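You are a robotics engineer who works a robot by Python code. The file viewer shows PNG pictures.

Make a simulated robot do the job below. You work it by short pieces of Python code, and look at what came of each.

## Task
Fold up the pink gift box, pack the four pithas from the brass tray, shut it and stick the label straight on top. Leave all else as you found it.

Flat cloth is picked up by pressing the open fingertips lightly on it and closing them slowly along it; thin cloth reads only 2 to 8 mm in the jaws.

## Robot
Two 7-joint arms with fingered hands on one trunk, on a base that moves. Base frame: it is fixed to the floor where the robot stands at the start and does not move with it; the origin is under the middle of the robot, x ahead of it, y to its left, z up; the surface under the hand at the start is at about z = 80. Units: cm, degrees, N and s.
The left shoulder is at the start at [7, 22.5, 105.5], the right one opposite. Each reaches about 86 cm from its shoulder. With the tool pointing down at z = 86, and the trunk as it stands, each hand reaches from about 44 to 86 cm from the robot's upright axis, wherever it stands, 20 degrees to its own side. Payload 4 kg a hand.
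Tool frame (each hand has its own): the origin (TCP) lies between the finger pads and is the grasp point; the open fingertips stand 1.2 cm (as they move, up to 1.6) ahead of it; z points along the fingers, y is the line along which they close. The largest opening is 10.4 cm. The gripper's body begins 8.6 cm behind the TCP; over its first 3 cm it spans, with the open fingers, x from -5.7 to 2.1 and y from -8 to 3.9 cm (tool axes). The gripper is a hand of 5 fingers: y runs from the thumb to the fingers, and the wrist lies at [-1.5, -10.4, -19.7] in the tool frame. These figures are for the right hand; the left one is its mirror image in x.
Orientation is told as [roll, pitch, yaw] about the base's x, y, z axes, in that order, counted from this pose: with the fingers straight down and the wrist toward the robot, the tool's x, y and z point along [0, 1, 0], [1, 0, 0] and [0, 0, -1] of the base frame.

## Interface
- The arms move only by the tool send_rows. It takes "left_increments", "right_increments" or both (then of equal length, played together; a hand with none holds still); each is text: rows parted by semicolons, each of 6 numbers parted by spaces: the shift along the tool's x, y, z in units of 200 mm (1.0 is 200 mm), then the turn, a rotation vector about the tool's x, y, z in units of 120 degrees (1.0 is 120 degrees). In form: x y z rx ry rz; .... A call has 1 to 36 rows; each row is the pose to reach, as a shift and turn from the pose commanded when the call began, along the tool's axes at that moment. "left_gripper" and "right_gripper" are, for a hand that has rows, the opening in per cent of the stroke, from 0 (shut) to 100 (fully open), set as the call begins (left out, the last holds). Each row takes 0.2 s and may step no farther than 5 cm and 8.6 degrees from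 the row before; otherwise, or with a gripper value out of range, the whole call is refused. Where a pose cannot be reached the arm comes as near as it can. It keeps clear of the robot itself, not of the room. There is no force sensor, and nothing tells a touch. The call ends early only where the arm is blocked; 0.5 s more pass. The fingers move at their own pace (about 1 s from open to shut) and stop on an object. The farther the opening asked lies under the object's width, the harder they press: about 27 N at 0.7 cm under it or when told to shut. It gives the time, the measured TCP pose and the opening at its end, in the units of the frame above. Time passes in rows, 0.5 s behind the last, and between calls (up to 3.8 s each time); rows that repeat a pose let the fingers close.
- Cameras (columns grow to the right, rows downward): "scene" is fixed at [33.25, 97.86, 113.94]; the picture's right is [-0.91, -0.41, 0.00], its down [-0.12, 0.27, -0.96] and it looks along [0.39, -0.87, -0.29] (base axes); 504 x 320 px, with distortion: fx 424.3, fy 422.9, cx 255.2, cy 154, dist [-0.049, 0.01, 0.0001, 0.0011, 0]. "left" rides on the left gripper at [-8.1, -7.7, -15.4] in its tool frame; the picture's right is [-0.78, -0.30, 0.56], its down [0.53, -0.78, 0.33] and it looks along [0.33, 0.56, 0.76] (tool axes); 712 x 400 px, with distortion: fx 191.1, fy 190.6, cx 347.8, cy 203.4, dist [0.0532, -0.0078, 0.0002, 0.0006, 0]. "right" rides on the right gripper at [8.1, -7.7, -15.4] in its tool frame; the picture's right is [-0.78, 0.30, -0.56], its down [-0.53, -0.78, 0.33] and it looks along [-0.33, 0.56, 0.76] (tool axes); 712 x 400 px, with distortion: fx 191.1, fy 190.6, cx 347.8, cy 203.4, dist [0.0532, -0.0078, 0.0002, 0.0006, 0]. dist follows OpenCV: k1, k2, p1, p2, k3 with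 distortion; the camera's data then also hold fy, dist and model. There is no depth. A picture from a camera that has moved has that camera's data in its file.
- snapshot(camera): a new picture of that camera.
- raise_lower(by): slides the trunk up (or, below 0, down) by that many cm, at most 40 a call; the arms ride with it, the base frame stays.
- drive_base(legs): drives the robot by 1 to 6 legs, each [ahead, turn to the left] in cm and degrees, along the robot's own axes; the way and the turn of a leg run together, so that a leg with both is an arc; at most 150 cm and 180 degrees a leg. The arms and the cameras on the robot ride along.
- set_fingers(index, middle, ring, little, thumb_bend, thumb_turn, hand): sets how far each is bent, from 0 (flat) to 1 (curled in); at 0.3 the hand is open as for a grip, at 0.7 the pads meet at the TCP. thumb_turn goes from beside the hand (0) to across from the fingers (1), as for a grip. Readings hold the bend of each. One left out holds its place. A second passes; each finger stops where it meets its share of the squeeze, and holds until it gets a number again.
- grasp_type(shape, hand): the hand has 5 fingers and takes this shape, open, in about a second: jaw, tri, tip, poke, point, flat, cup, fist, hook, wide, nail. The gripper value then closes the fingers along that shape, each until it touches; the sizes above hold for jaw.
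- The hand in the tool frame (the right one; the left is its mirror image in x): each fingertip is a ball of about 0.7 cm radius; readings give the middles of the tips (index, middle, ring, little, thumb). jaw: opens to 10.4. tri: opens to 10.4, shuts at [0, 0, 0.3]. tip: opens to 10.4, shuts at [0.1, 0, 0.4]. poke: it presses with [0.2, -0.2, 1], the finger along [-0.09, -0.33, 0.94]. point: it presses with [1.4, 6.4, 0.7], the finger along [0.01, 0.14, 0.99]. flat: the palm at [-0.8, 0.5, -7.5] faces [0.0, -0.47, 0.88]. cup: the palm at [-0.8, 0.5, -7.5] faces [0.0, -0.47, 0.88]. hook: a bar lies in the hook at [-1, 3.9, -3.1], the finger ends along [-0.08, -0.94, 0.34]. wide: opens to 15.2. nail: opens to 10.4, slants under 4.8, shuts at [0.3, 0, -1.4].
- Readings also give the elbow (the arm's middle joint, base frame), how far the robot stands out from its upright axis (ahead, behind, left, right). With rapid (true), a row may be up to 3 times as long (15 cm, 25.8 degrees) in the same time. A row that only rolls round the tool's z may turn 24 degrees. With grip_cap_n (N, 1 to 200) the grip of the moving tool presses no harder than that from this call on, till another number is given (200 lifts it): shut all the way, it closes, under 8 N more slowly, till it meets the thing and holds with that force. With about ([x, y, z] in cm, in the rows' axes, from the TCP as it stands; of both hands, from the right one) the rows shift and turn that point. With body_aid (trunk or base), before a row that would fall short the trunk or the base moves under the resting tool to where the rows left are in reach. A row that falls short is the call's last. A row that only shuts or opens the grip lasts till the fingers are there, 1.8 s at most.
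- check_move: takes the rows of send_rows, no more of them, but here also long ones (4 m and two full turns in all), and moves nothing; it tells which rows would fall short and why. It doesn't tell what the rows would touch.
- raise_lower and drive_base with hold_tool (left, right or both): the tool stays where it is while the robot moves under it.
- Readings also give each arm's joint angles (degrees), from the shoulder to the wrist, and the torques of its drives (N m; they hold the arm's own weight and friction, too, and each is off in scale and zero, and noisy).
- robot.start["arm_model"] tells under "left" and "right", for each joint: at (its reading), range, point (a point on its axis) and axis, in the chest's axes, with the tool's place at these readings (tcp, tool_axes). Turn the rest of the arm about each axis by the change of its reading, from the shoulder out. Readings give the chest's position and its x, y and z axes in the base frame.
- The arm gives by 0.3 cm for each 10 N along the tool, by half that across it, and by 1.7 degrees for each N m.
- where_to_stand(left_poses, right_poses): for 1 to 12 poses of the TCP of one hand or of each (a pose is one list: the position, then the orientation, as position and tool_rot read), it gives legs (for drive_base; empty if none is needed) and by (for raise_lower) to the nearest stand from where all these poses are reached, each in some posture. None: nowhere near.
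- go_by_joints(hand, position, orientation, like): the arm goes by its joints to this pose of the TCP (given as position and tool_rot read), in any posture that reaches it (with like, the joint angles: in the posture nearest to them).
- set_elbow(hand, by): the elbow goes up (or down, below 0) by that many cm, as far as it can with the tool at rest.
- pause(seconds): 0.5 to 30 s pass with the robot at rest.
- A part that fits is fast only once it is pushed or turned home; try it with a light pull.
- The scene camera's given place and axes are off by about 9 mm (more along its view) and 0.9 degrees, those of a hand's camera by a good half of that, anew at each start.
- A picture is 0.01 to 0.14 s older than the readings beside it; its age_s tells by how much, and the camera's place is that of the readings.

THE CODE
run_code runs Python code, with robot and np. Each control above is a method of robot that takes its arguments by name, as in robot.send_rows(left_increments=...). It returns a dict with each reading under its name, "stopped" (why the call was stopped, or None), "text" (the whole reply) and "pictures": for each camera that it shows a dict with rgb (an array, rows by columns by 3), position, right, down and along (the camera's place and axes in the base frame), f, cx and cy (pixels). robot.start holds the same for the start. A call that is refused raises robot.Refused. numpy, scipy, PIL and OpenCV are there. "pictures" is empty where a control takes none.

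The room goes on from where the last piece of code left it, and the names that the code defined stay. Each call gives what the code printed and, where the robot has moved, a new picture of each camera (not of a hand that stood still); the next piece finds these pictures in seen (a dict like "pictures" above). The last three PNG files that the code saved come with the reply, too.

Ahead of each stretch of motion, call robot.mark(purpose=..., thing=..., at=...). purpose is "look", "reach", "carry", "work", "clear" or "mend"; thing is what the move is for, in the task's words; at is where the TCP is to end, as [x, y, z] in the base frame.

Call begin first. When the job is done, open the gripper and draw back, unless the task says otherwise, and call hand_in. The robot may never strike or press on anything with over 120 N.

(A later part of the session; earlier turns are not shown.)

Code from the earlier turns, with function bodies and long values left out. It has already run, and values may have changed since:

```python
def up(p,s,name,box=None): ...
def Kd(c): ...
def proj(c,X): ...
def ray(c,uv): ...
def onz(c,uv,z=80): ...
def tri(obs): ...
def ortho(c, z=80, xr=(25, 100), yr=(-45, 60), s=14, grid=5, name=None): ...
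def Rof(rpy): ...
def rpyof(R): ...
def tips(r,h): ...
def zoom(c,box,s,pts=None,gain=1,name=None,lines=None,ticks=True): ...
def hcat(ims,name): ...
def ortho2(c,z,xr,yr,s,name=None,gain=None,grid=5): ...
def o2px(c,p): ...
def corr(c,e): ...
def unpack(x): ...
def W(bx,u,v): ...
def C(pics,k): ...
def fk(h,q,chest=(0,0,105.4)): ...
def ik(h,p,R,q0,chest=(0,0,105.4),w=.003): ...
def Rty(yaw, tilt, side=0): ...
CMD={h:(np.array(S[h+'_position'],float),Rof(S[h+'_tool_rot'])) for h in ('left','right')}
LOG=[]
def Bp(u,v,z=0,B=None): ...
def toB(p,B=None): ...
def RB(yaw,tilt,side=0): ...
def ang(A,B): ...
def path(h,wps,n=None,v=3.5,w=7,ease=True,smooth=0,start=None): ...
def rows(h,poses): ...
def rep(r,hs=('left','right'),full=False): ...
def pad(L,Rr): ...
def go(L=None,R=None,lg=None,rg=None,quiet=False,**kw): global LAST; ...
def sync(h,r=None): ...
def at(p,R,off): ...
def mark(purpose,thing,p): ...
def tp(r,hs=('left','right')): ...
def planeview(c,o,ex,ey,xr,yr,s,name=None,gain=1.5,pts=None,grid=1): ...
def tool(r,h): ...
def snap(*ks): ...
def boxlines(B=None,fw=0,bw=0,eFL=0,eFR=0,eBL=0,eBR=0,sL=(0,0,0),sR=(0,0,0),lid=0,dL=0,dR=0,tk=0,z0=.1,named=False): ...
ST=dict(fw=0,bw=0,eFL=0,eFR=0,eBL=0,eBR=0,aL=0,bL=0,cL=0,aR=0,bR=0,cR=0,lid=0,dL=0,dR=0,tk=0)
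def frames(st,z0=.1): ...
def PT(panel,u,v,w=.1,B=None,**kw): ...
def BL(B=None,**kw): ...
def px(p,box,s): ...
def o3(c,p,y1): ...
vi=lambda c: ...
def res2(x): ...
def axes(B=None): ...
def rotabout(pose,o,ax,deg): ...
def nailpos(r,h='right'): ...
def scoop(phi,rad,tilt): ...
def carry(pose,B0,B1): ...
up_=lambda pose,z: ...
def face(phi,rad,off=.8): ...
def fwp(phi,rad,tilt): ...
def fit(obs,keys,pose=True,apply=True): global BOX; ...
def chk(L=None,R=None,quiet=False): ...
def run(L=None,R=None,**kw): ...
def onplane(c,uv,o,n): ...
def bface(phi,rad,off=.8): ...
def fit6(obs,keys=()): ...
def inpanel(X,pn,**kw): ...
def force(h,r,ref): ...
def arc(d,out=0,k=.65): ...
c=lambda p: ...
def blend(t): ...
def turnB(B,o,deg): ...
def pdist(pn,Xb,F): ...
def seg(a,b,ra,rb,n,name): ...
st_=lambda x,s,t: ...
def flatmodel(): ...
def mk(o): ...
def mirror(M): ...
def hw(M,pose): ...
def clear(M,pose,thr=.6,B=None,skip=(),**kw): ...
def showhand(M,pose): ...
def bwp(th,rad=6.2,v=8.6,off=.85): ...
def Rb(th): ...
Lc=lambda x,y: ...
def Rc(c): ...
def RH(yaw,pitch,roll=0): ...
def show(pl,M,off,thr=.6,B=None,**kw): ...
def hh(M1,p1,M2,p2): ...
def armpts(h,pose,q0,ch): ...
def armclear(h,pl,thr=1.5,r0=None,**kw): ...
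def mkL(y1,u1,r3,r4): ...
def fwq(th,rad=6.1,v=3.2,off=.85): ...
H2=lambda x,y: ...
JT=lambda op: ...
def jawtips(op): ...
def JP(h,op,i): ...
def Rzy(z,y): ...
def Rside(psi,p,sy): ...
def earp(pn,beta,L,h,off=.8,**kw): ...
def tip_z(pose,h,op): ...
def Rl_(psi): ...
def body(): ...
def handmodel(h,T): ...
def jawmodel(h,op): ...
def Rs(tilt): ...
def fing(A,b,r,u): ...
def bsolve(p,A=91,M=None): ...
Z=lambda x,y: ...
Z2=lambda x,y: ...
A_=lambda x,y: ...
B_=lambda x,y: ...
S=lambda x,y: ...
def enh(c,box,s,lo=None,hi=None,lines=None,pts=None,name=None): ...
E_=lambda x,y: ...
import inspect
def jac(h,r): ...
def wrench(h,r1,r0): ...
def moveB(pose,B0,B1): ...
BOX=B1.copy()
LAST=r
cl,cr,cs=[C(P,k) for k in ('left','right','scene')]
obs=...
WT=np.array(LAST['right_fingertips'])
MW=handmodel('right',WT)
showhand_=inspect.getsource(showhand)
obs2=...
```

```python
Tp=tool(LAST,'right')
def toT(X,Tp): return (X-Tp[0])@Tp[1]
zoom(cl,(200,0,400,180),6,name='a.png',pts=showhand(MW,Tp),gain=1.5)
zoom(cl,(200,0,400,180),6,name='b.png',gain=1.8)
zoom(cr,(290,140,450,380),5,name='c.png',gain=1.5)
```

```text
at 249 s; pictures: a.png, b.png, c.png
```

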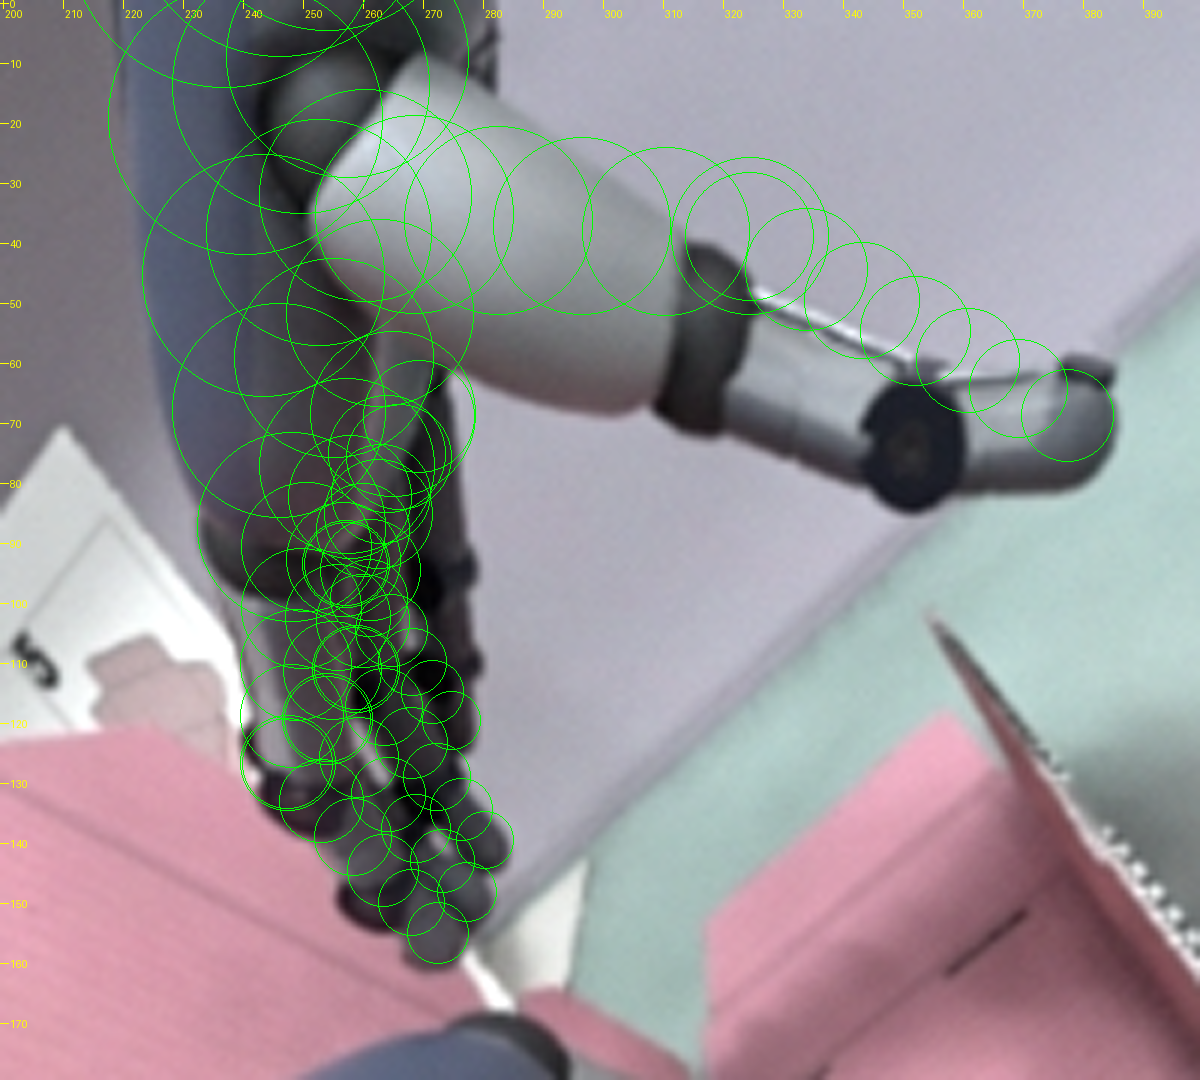

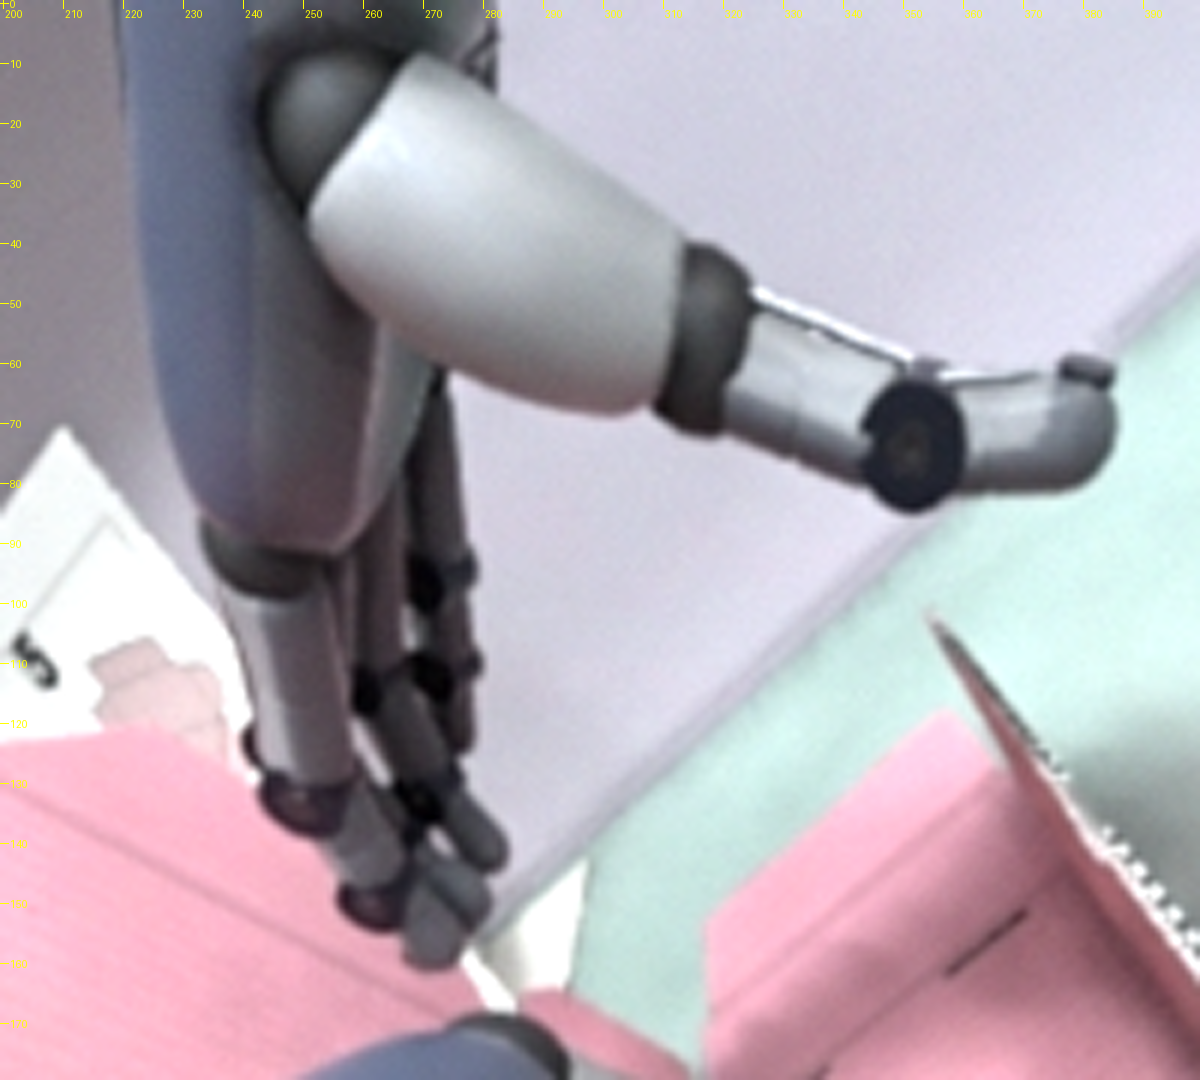

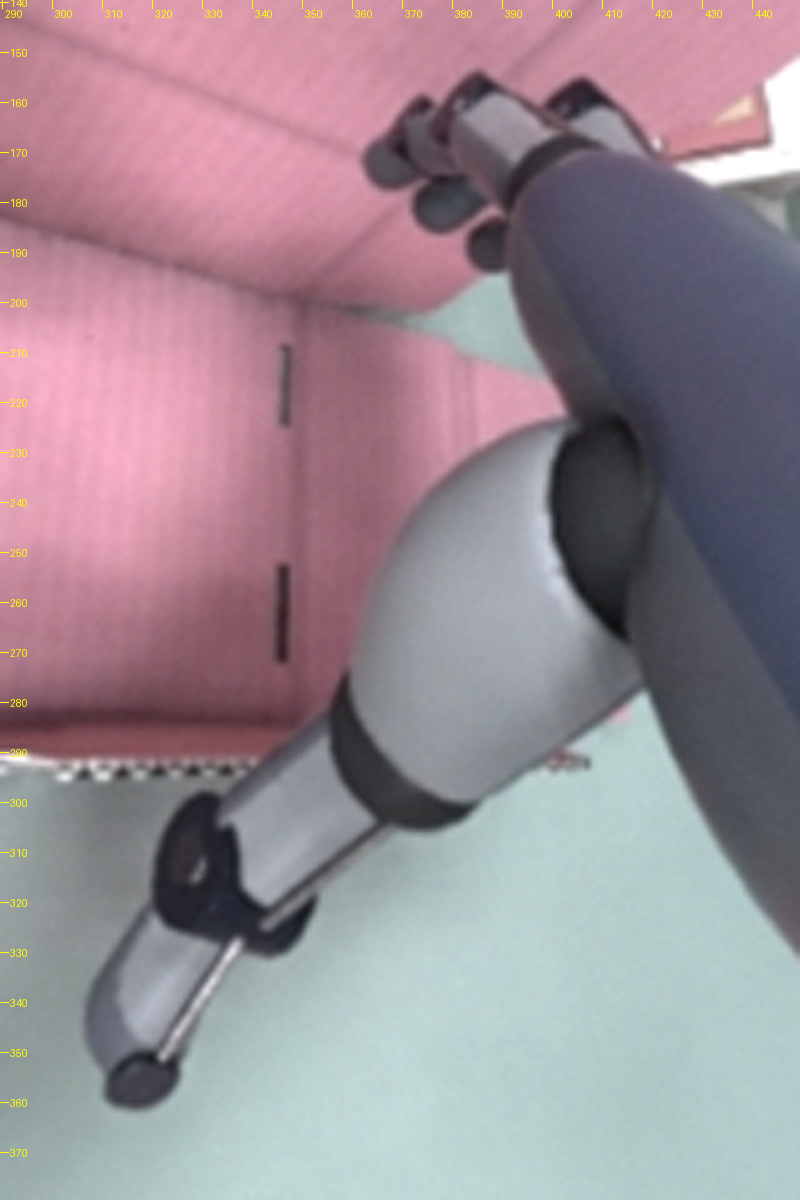

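```python
for nm,uv,x in [('th tip',(376.5,72),0.05),('th IP',(351,73),0.3),('th MP',(313,56),0.4),('th base',(255,20),.5),('idx tip',(271.5,155),.58),('idx DIP',(263,147),.7),('idx PIP',(250,130),.8),('idx MCP',(244,90),.9)]:
    X=onplane(cl,uv,Tp[0]+Tp[1][:,0]*x,Tp[1][:,0]);print(nm,np.round(toT(X,Tp),2))
```

```text
th tip [ 0.05 -8.13 -1.31]
th IP [ 0.3  -6.29 -2.67]
th MP [ 0.4  -4.41 -5.61]
th base [ 0.5  -2.37 -9.82]
idx tip [ 0.58  8.33 -1.42]
idx DIP [ 0.7   8.01 -2.86]
idx PIP [ 0.8   7.   -5.15]
idx MCP [ 0.9   3.1  -7.81]
at 249 s; pictures: none, as the robot has not moved
```

```python
def widemodel(h,T=WT):
    o=[(n,-x,y,z,r) for n,x,y,z,r in body()]
    for nm,t,x in zip(('idx','mid','ring','lit'),T[:4],(0.9,-1.0,-2.8,-4.5)):
        m=np.array([x,3.0,-7.7]);d=t-m;nrm=np.array([0,d[2],-d[1]]);nrm/=np.linalg.norm(nrm);pip=m+d*.54+nrm*1.5
        o+=seg(t,pip,.7,.9,6,nm)+seg(pip,m,.95,1.1,5,nm+'2')
    o+=seg(T[4],(0.3,-6.35,-2.7),.75,.85,4,'th')+seg((0.3,-6.35,-2.7),(0.4,-4.4,-5.6),.85,1.05,4,'th')+seg((0.4,-4.4,-5.6),(0.5,-2.4,-9.3),1.3,1.8,4,'th2')
    M=mk(o);return M if h=='right' else mirror(M)
MW=widemodel('right')
IW=WT[0]
def hookpath():
    K=[((8.0,-20.3,9.0),-12,-5),((11.0,-20.0,6.0),-3,-9),((11.1,-16.8,5.5),0,-9),((8.4,-16.3,5.6),0,-9),((5.9,-14.8,5.6),0,-8),((5.5,-14.6,5.8),0,-2)]
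    return [at(Bp(*p),RB(y,t),IW) for p,y,t in K]
wp=hookpath()
st0=(CMD['right'][0]+[14,0,0],CMD['right'][1])
pR=path('right',wp,n=18,start=st0,smooth=.25)
for p in pR:
    T=toB(p[0]+WT@p[1].T)
    print(np.round(T[0],1),np.round(T[4],1),clear(MW,p,.7))
```

```text
[  4.6 -20.4  11.6] [-11.1 -15.4  11.9] {}
[  5.6 -20.4  10.8] [-10.3 -16.   11.5] {}
[  6.6 -20.3  10. ] [ -9.4 -16.6  11.1] {}
[  7.6 -20.3   9.3] [ -8.5 -17.2  10.7] {}
[  8.5 -20.3   8.5] [ -7.7 -17.8  10.3] {}
[  9.3 -20.2   7.7] [ -7.  -18.4   9.8] {}
[ 10.1 -20.1   6.9] [ -6.2 -19.    9.3] {}
[ 10.8 -19.9   6.2] [ -5.5 -19.4   8.8] {}
[ 11.  -18.8   5.8] [ -5.3 -18.8   8.5] {}
[ 11.  -17.4   5.6] [ -5.3 -17.8   8.3] {'idx-eBR-': 0.6, 'idx2-dR+': 0.6}
[ 10.3 -16.7   5.5] [ -6.  -17.2   8.2] {'idx-eBR-': -0.1, 'mid-eBR-': 0.1, 'idx2-dR+': 0.4}
[  9.  -16.4   5.6] [ -7.3 -16.9   8.3] {'idx-eBR+': -0.5, 'mid-eBR+': -0.3}
[  7.9 -16.    5.6] [ -8.4 -16.5   8.2] {'th-eFR-': 0.3, 'idx-eBR+': 0.5}
[  6.8 -15.3   5.6] [ -9.6 -15.8   8.1] {'th-eFR+': 0.4}
[  6.  -14.8   5.6] [-10.4 -15.4   7.8] {'th-eFR-': 0.5}
[  5.7 -14.7   5.7] [-10.8 -15.2   7.2] {'th-eFR-': 0.1}
[  5.6 -14.6   5.8] [-10.9 -15.2   6.7] {'th-eFR-': 0.0}
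[  5.5 -14.6   5.8] [-11.  -15.1   6.5] {'th-eFR-': 0.1}
at 249 s; pictures: none, as the robot has not moved
```

```python
mark('mend','far ears of the box',st0[0])
r=robot.drive_base(legs=[[14,0]],hold_tool='left');LAST=r;LOG.append(r)
print(r['text'][:200]);print(r['robot x, y, heading'])
sync('right');rep(r)
P=snap()
cl,cr,cs=[C(P,k) for k in ('left','right','scene')]
zoom(cs,(230,50,504,215),5,name='a.png',lines=BL(),gain=1.8)
zoom(cr,(0,0,712,400),2,name='b.png',lines=BL())
zoom(cl,(0,60,480,340),3,name='c.png',lines=BL())
```

```text
time_s: 252.4
left_position: [37.25, 3.37, 85.06]
left_tool_rot: [0.0, -15.5, 1.0]
left_opening: 3.5
left_shape: fingers
left_bend: [0.72, 0.7, 0.73, 0.5, 0.46, 0.98]
left_fingertips: [[-1.11, 0.44, -
[-1.96, 0.13, 0.1]
t 252.4 chest [-2.06, -0.04, 115.54]
left pos [37.25  3.37 85.06] err [-0.02  0.22  0.1 ] rot err [-0.   0.2  0.3] open 3.5 fingers elbow [13.6, 29.5, 84.74]
   q [14.3, 15.2, -59.6, 134.7, -26.5, -101.3, 52.7] tq [3.26, -1.58, 0.4, 3.68, 0.14, -0.22, 0.06]
   bend [0.72, 0.7, 0.73, 0.5, 0.46, 0.98] tips [[-1.11, 0.44, -0.06], [1.06, 0.45, 0.4], [2.5, 0.04, -0.49], [4.34, 3.65, -1.23], [-0.25, -4.64, 0.29]]
   tips in box [[-0.78, 7.7, 5.32], [1.39, 7.5, 4.87], [2.85, 8.08, 5.62], [4.57, 4.74, 7.3], [0.25, 12.47, 3.62]]
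right pos [63.11  0.57 90.69] err [0. 0. 0.] rot err [0. 0. 0.] open 15.22 wide elbow [35.84, -26.26, 104.26]
   q [68.0, 9.1, -52.3, 56.9, -105.6, 73.9, 142.5] tq [18.41, -0.31, 5.28, 3.53, 0.61, -0.9, -0.16]
   bend [0.14, 0.16, 0.13, 0.0, 0.0, 1.0] tips [[0.64, 8.24, -1.41], [-1.09, 8.28, -1.42], [-2.79, 8.37, -1.68], [-4.62, 7.81, -3.79], [-0.05, -8.46, -1.55]]
   tips in box [[4.16, -19.87, 12.15], [3.6, -21.51, 12.16], [3.1, -23.13, 12.41], [1.94, -24.67, 14.52], [-11.74, -14.73, 12.35]]
at 252 s; pictures: scene, right, a.png, b.png, c.png
```

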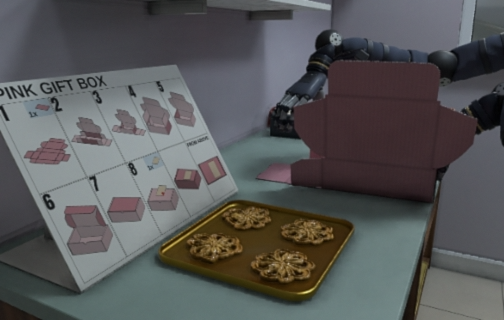

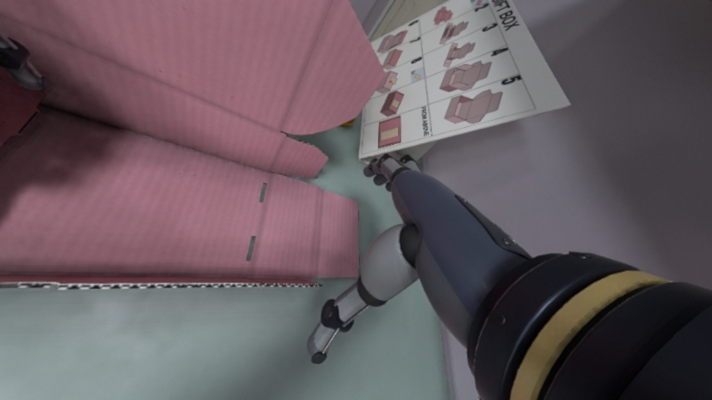

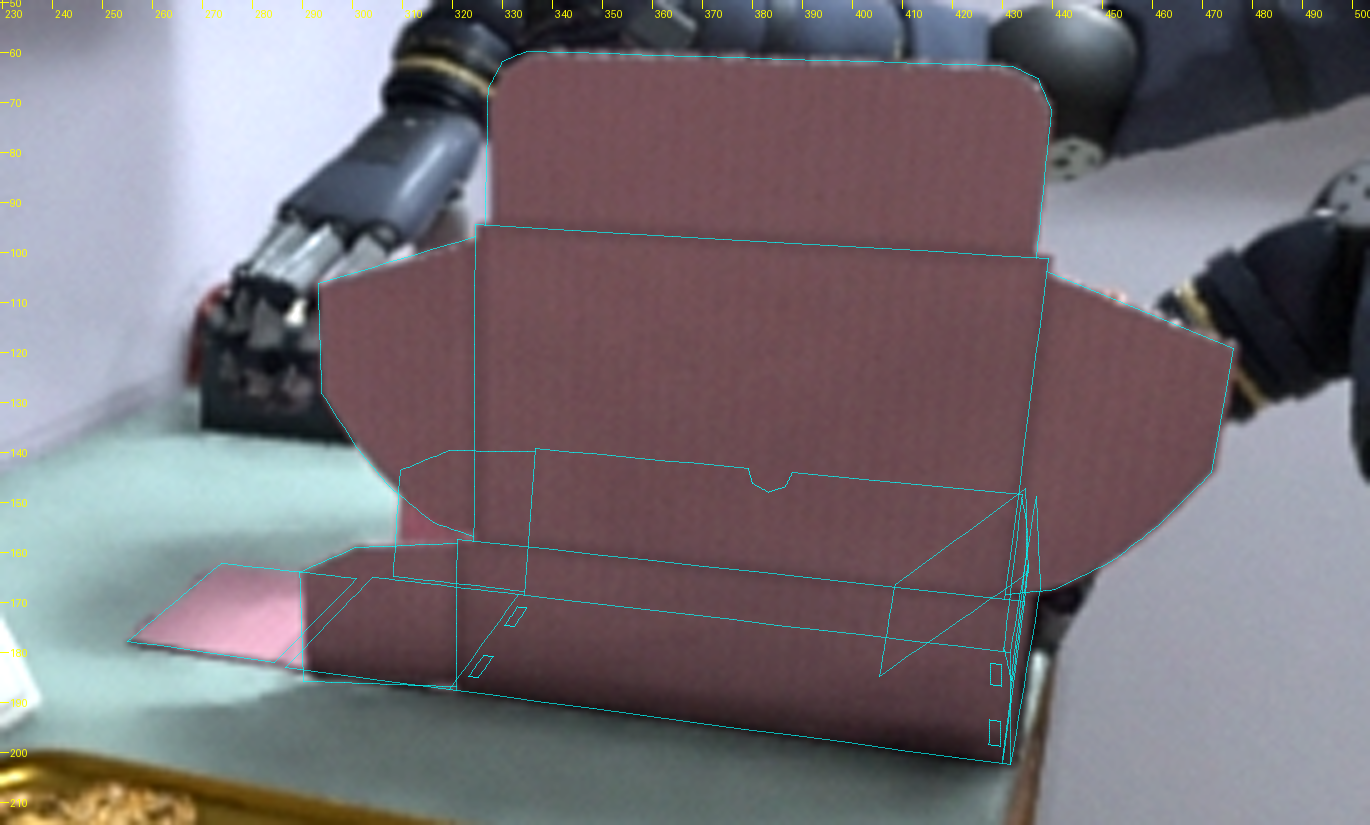

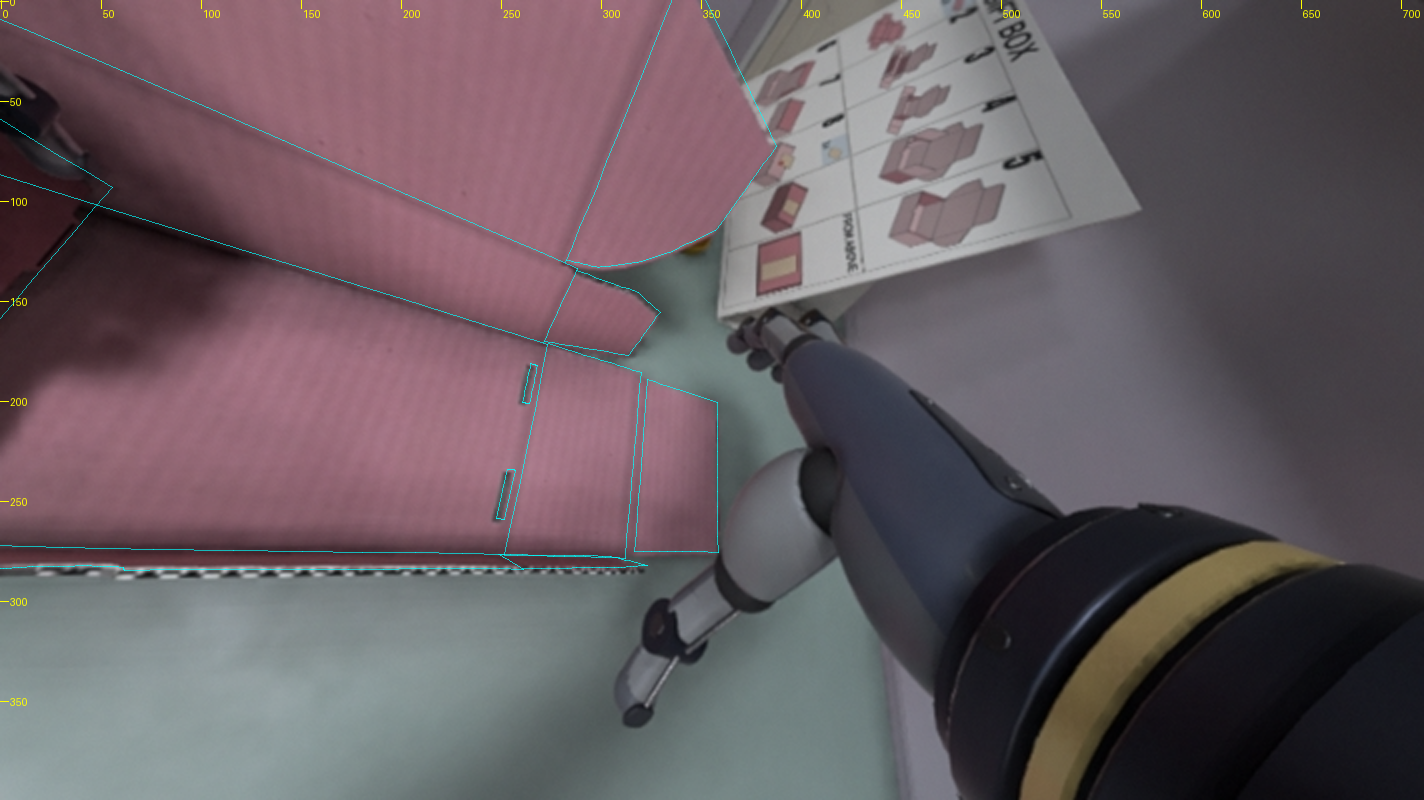

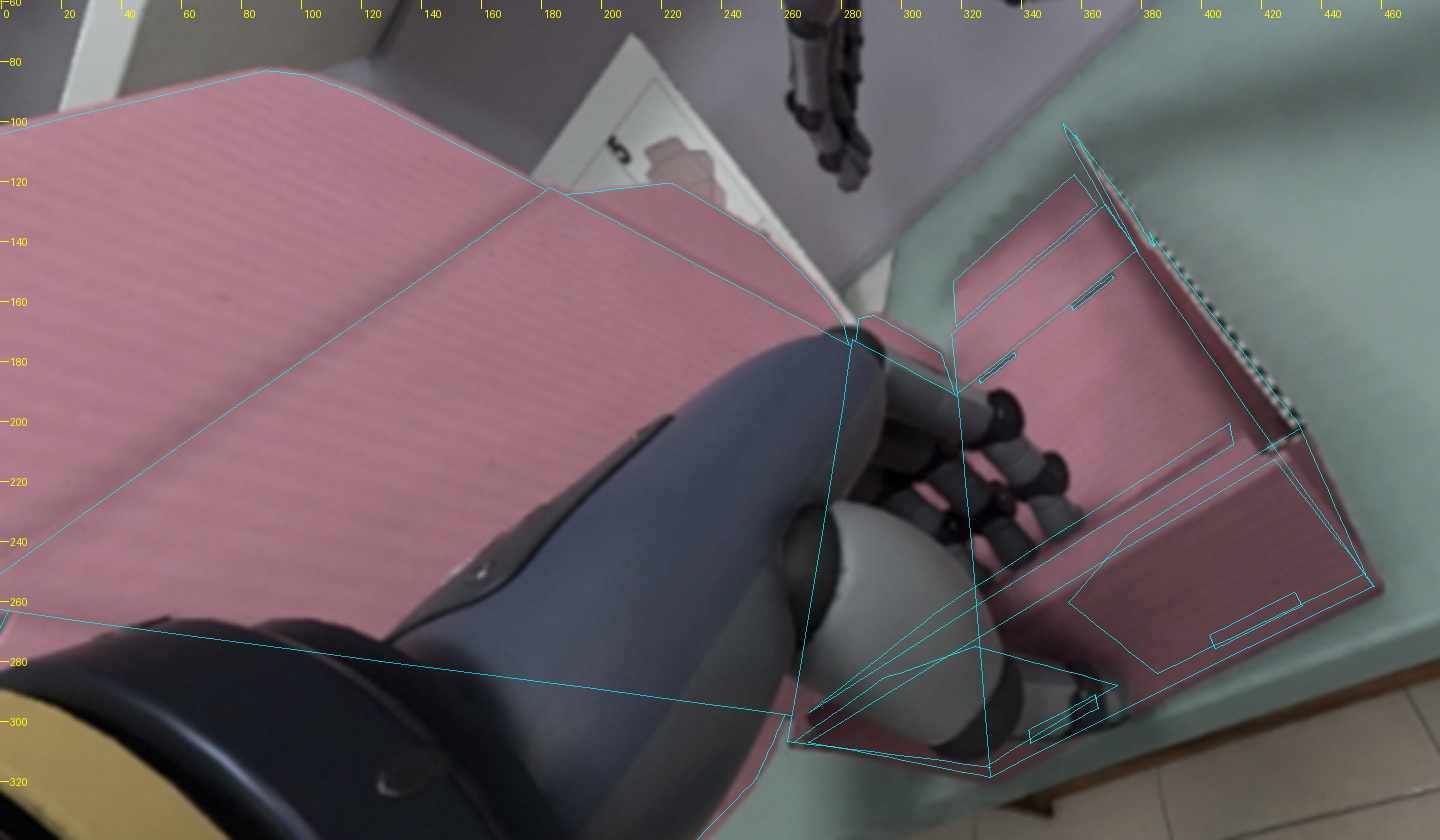

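```python
WT=np.array(LAST['right_fingertips']);MW=widemodel('right',WT);IW=WT[0]
K=[((8.0,-20.4,9.0),-12,-5),((11.0,-20.1,6.0),-3,-9.5),((11.1,-16.9,5.5),0,-9.5),((8.4,-16.3,5.6),0,-9.5),((5.9,-14.8,5.6),0,-8.5),((5.5,-14.6,5.8),0,-2.5)]
wp=[at(Bp(*p),RB(y,t),IW) for p,y,t in K]
pR=path('right',wp,n=16,smooth=.25)
mark('mend','far ears of the box',wp[-1][0])
r=run(R=pR)
P=snap()
cl,cr,cs=[C(P,k) for k in ('left','right','scene')]
ST['eBR']=45
zoom(cs,(230,50,504,215),5,name='a.png',lines=BL(),gain=1.8)
zoom(cr,(0,0,712,400),2,name='b.png',lines=BL())
zoom(cl,(160,40,480,340),3.5,name='c.png',lines=BL())
```

```text
16 rows: right hand would fall short: row 6, 7, 8, 9 (row 6: joint 4 at its end (1 is at the shoulder); short by 1.0 cm and 3.0 degrees; another posture of the arm reaches the last pose; with body_aid the robot looks for a place from which the rows are in reach)
Traceback (most recent call last):
  File "code146", line 6, in <module>
    r=run(R=pR)
  File "code35", line 10, in run
    if not chk(L,R,True): raise RuntimeError('not in reach')
                          ^^^^^^^^^^^^^^^^^^^^^^^^^^^^^^^^^^
RuntimeError: not in reach
at 252 s; pictures: scene
```

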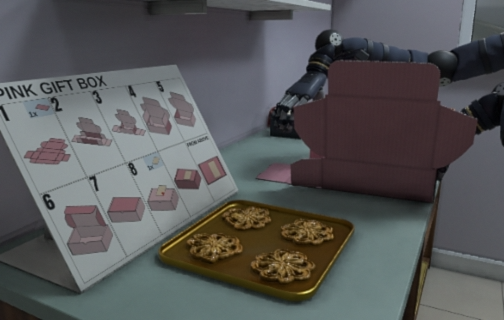

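```python
K=[((8.0,-20.2,9.0),-16,-5),((11.0,-19.8,6.0),-12,-9.5),((11.2,-16.9,5.5),-10,-9.5),((8.4,-16.3,5.6),-6,-9.5),((5.9,-14.8,5.6),-2,-8.5),((5.5,-14.6,5.8),-2,-2.5)]
wp=[at(Bp(*p),RB(y,t),IW) for p,y,t in K]
pR=path('right',wp,n=16,smooth=.25)
ST['eBR']=-10
for p in pR:
    T=toB(p[0]+WT@p[1].T)
    print(np.round(T[0],1),np.round(T[4],1),clear(MW,p,.7))
chk(None,pR)
```

```text
[  4.7 -19.9  11.7] [-11.2 -15.   12.1] {}
[  5.9 -20.   10.7] [-10.2 -15.4  11.6] {}
[  7.  -20.1   9.8] [ -9.1 -15.9  11. ] {}
[  8.1 -20.2   8.8] [ -8.  -16.3  10.5] {}
[  9.2 -20.    7.8] [ -7.  -16.6   9.9] {}
[ 10.3 -19.9   6.7] [ -5.9 -16.9   9.3] {}
[ 11.  -19.3   6. ] [ -5.3 -16.6   8.8] {}
[ 11.1 -17.9   5.7] [ -5.2 -15.5   8.6] {'idx2-dR+': 0.5}
[ 10.7 -16.9   5.5] [ -5.6 -14.9   8.4] {'idx-eBR-': 0.3, 'mid-eBR-': 0.4, 'idx2-dR+': 0.2}
[  9.5 -16.5   5.6] [ -6.9 -15.1   8.5] {'idx-eBR+': -0.8, 'mid-eBR+': -0.4, 'idx2-dR+': 0.6}
[  8.2 -16.1   5.6] [ -8.2 -15.2   8.5] {'th-eFR-': 0.2, 'idx-eBR+': 0.2, 'mid-eBR+': 0.6}
[  6.9 -15.4   5.6] [ -9.5 -15.1   8.3] {'th-eFR-': 0.5}
[  6.  -14.8   5.6] [-10.5 -14.9   8.1] {'th-eFR-': 0.6}
[  5.7 -14.7   5.7] [-10.9 -14.8   7.4] {'th-eFR-': 0.2}
[  5.6 -14.6   5.8] [-11.1 -14.7   6.9] {'th-eFR-': 0.1}
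[  5.5 -14.6   5.8] [-11.2 -14.7   6.7] {'th-eFR-': 0.1}
16 rows: every row is in reach
at 252 s; pictures: scene
```

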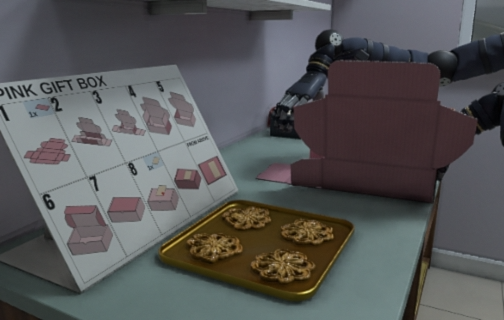

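```python
mark('mend','far ears of the box',wp[-1][0])
r=run(R=pR)
P=snap()
cl,cr,cs=[C(P,k) for k in ('left','right','scene')]
ST['eBR']=45
zoom(cs,(230,50,504,215),5,name='a.png',lines=BL(),gain=1.8)
zoom(cr,(0,0,712,400),2,name='b.png',lines=BL())
zoom(cl,(160,40,480,340),3.5,name='c.png',lines=BL())
```

```text
t 256.1 chest [-2.12, -0.0, 115.45]
right pos [60.41  1.52 84.69] err [0.01 0.11 0.02] rot err [ 0.   -0.2  -0.16] open 15.22 wide elbow [36.23, -25.68, 106.01]
   q [72.7, 8.7, -73.5, 48.8, -82.9, 69.0, 121.2] tq [17.68, -0.06, 4.96, 1.4, 0.54, -0.11, -0.17]
   bend [0.15, 0.16, 0.13, 0.0, 0.0, 1.0] tips [[0.69, 8.08, -1.37], [-1.09, 8.28, -1.42], [-2.79, 8.37, -1.68], [-4.62, 7.81, -3.79], [-0.05, -8.46, -1.55]]
   tips in box [[5.45, -14.58, 5.78], [5.58, -16.36, 5.83], [5.62, -18.06, 6.09], [5.08, -19.87, 8.23], [-11.08, -14.69, 6.69]]
at 256 s; pictures: scene, right, a.png, b.png, c.png
```

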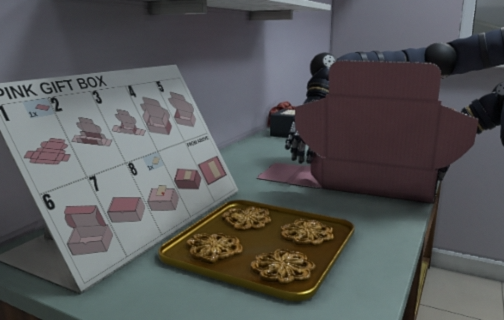

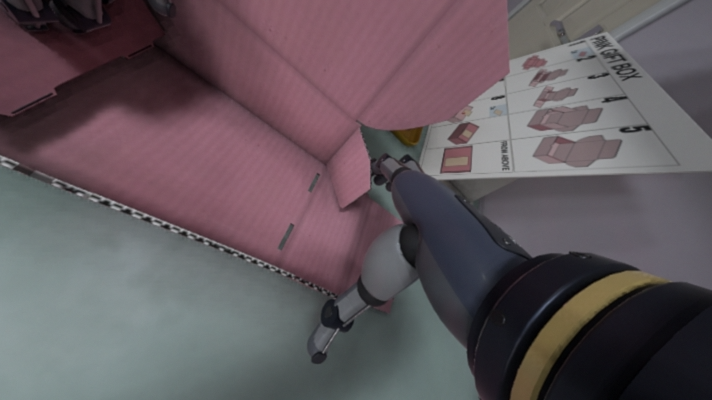

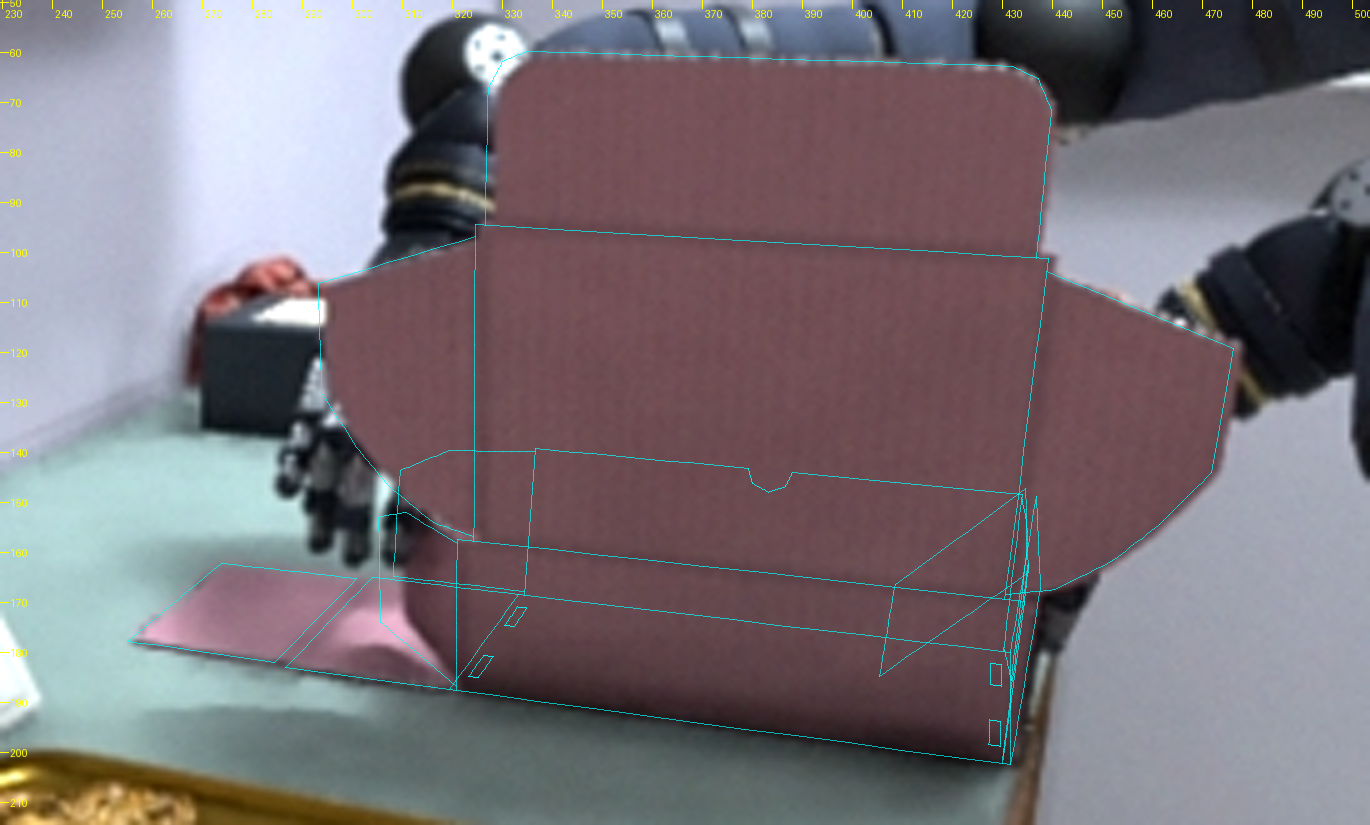

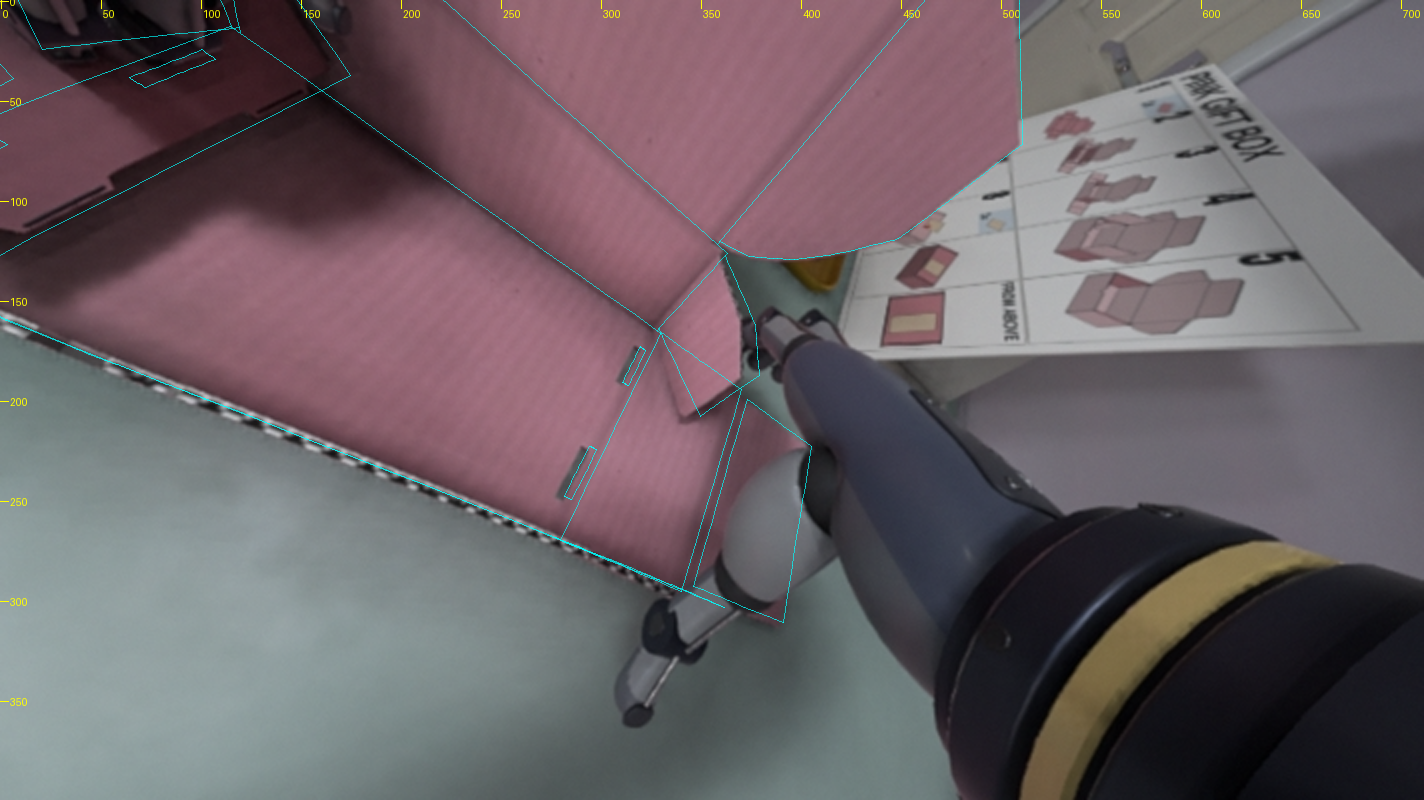

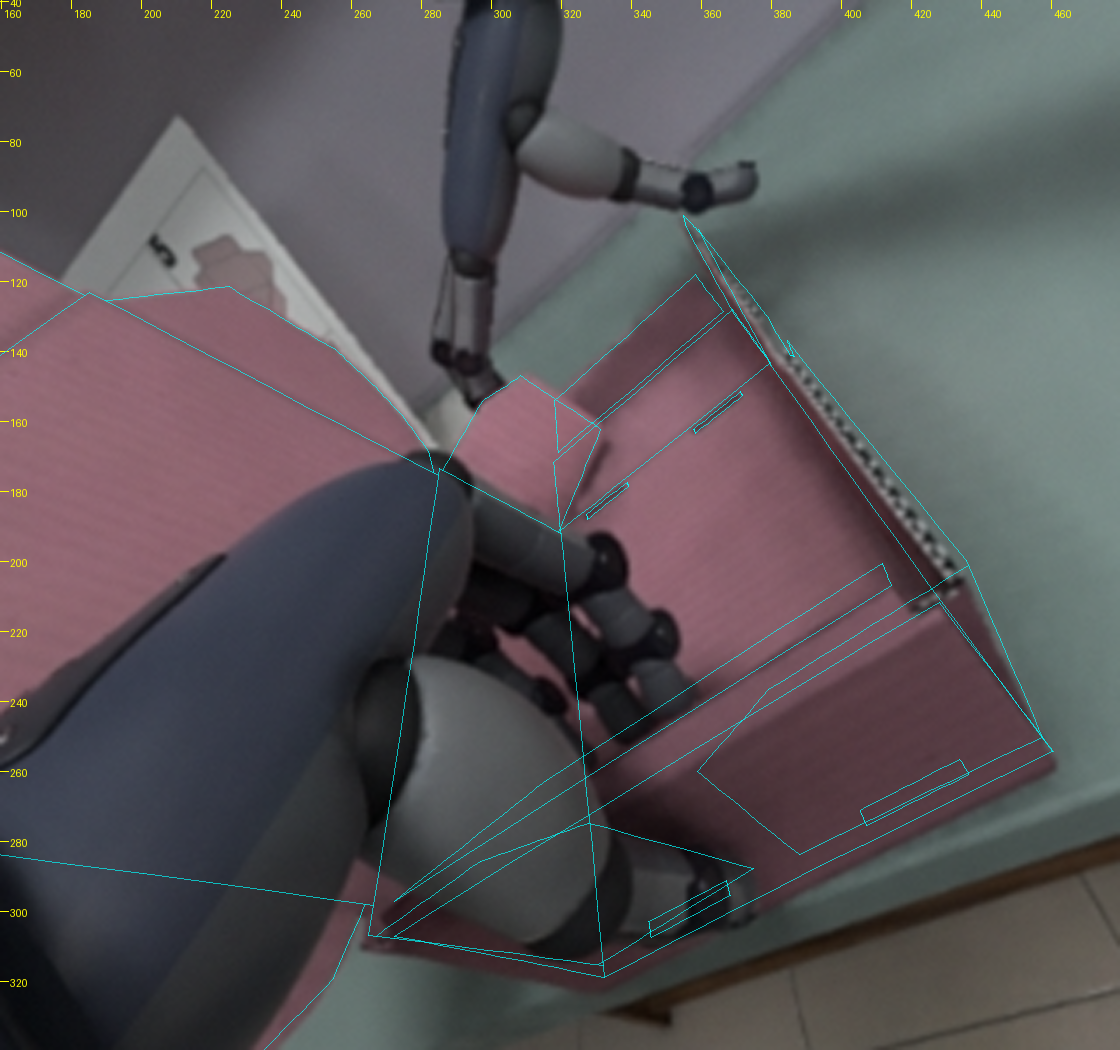

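```python
BOX[:2]=Bp(0,.2)[:2]
g=(Bp(-0.1,-14.1,5.7),RB(-2,0))
r=run(R=path('right',[g],n=6),rg=60)
P=snap()
cl,cr,cs=[C(P,k) for k in ('left','right','scene')]
ST.update(eBR=55,eFR=40)
zoom(cr,(0,0,712,400),2,name='b.png',lines=BL())
zoom(cl,(160,40,480,340),3.5,name='c.png',lines=BL())
```

```text
t 257.7 chest [-2.15, -0.0, 115.46]
right pos [59.36  4.1  85.72] err [0.14 0.03 0.1 ] rot err [-0.3  -0.01  0.13] open 12.16 wide elbow [36.31, -25.08, 106.14]
   q [72.5, 8.2, -73.1, 52.3, -82.8, 67.4, 124.5] tq [16.89, -1.52, 5.1, 2.44, 0.85, -0.1, -0.1]
   bend [0.38, 0.35, 0.36, 0.36, 0.0, 1.0] tips [[0.54, 4.66, 0.49], [-1.09, 5.15, 0.32], [-2.76, 5.22, 0.06], [-4.25, 5.23, -1.71], [-0.08, -7.91, -1.12]]
   tips in box [[4.6, -13.86, 5.29], [5.04, -15.5, 5.45], [5.05, -17.18, 5.71], [5.02, -18.67, 7.48], [-7.98, -14.07, 6.96]]
at 258 s; pictures: scene, right, b.png, c.png
```

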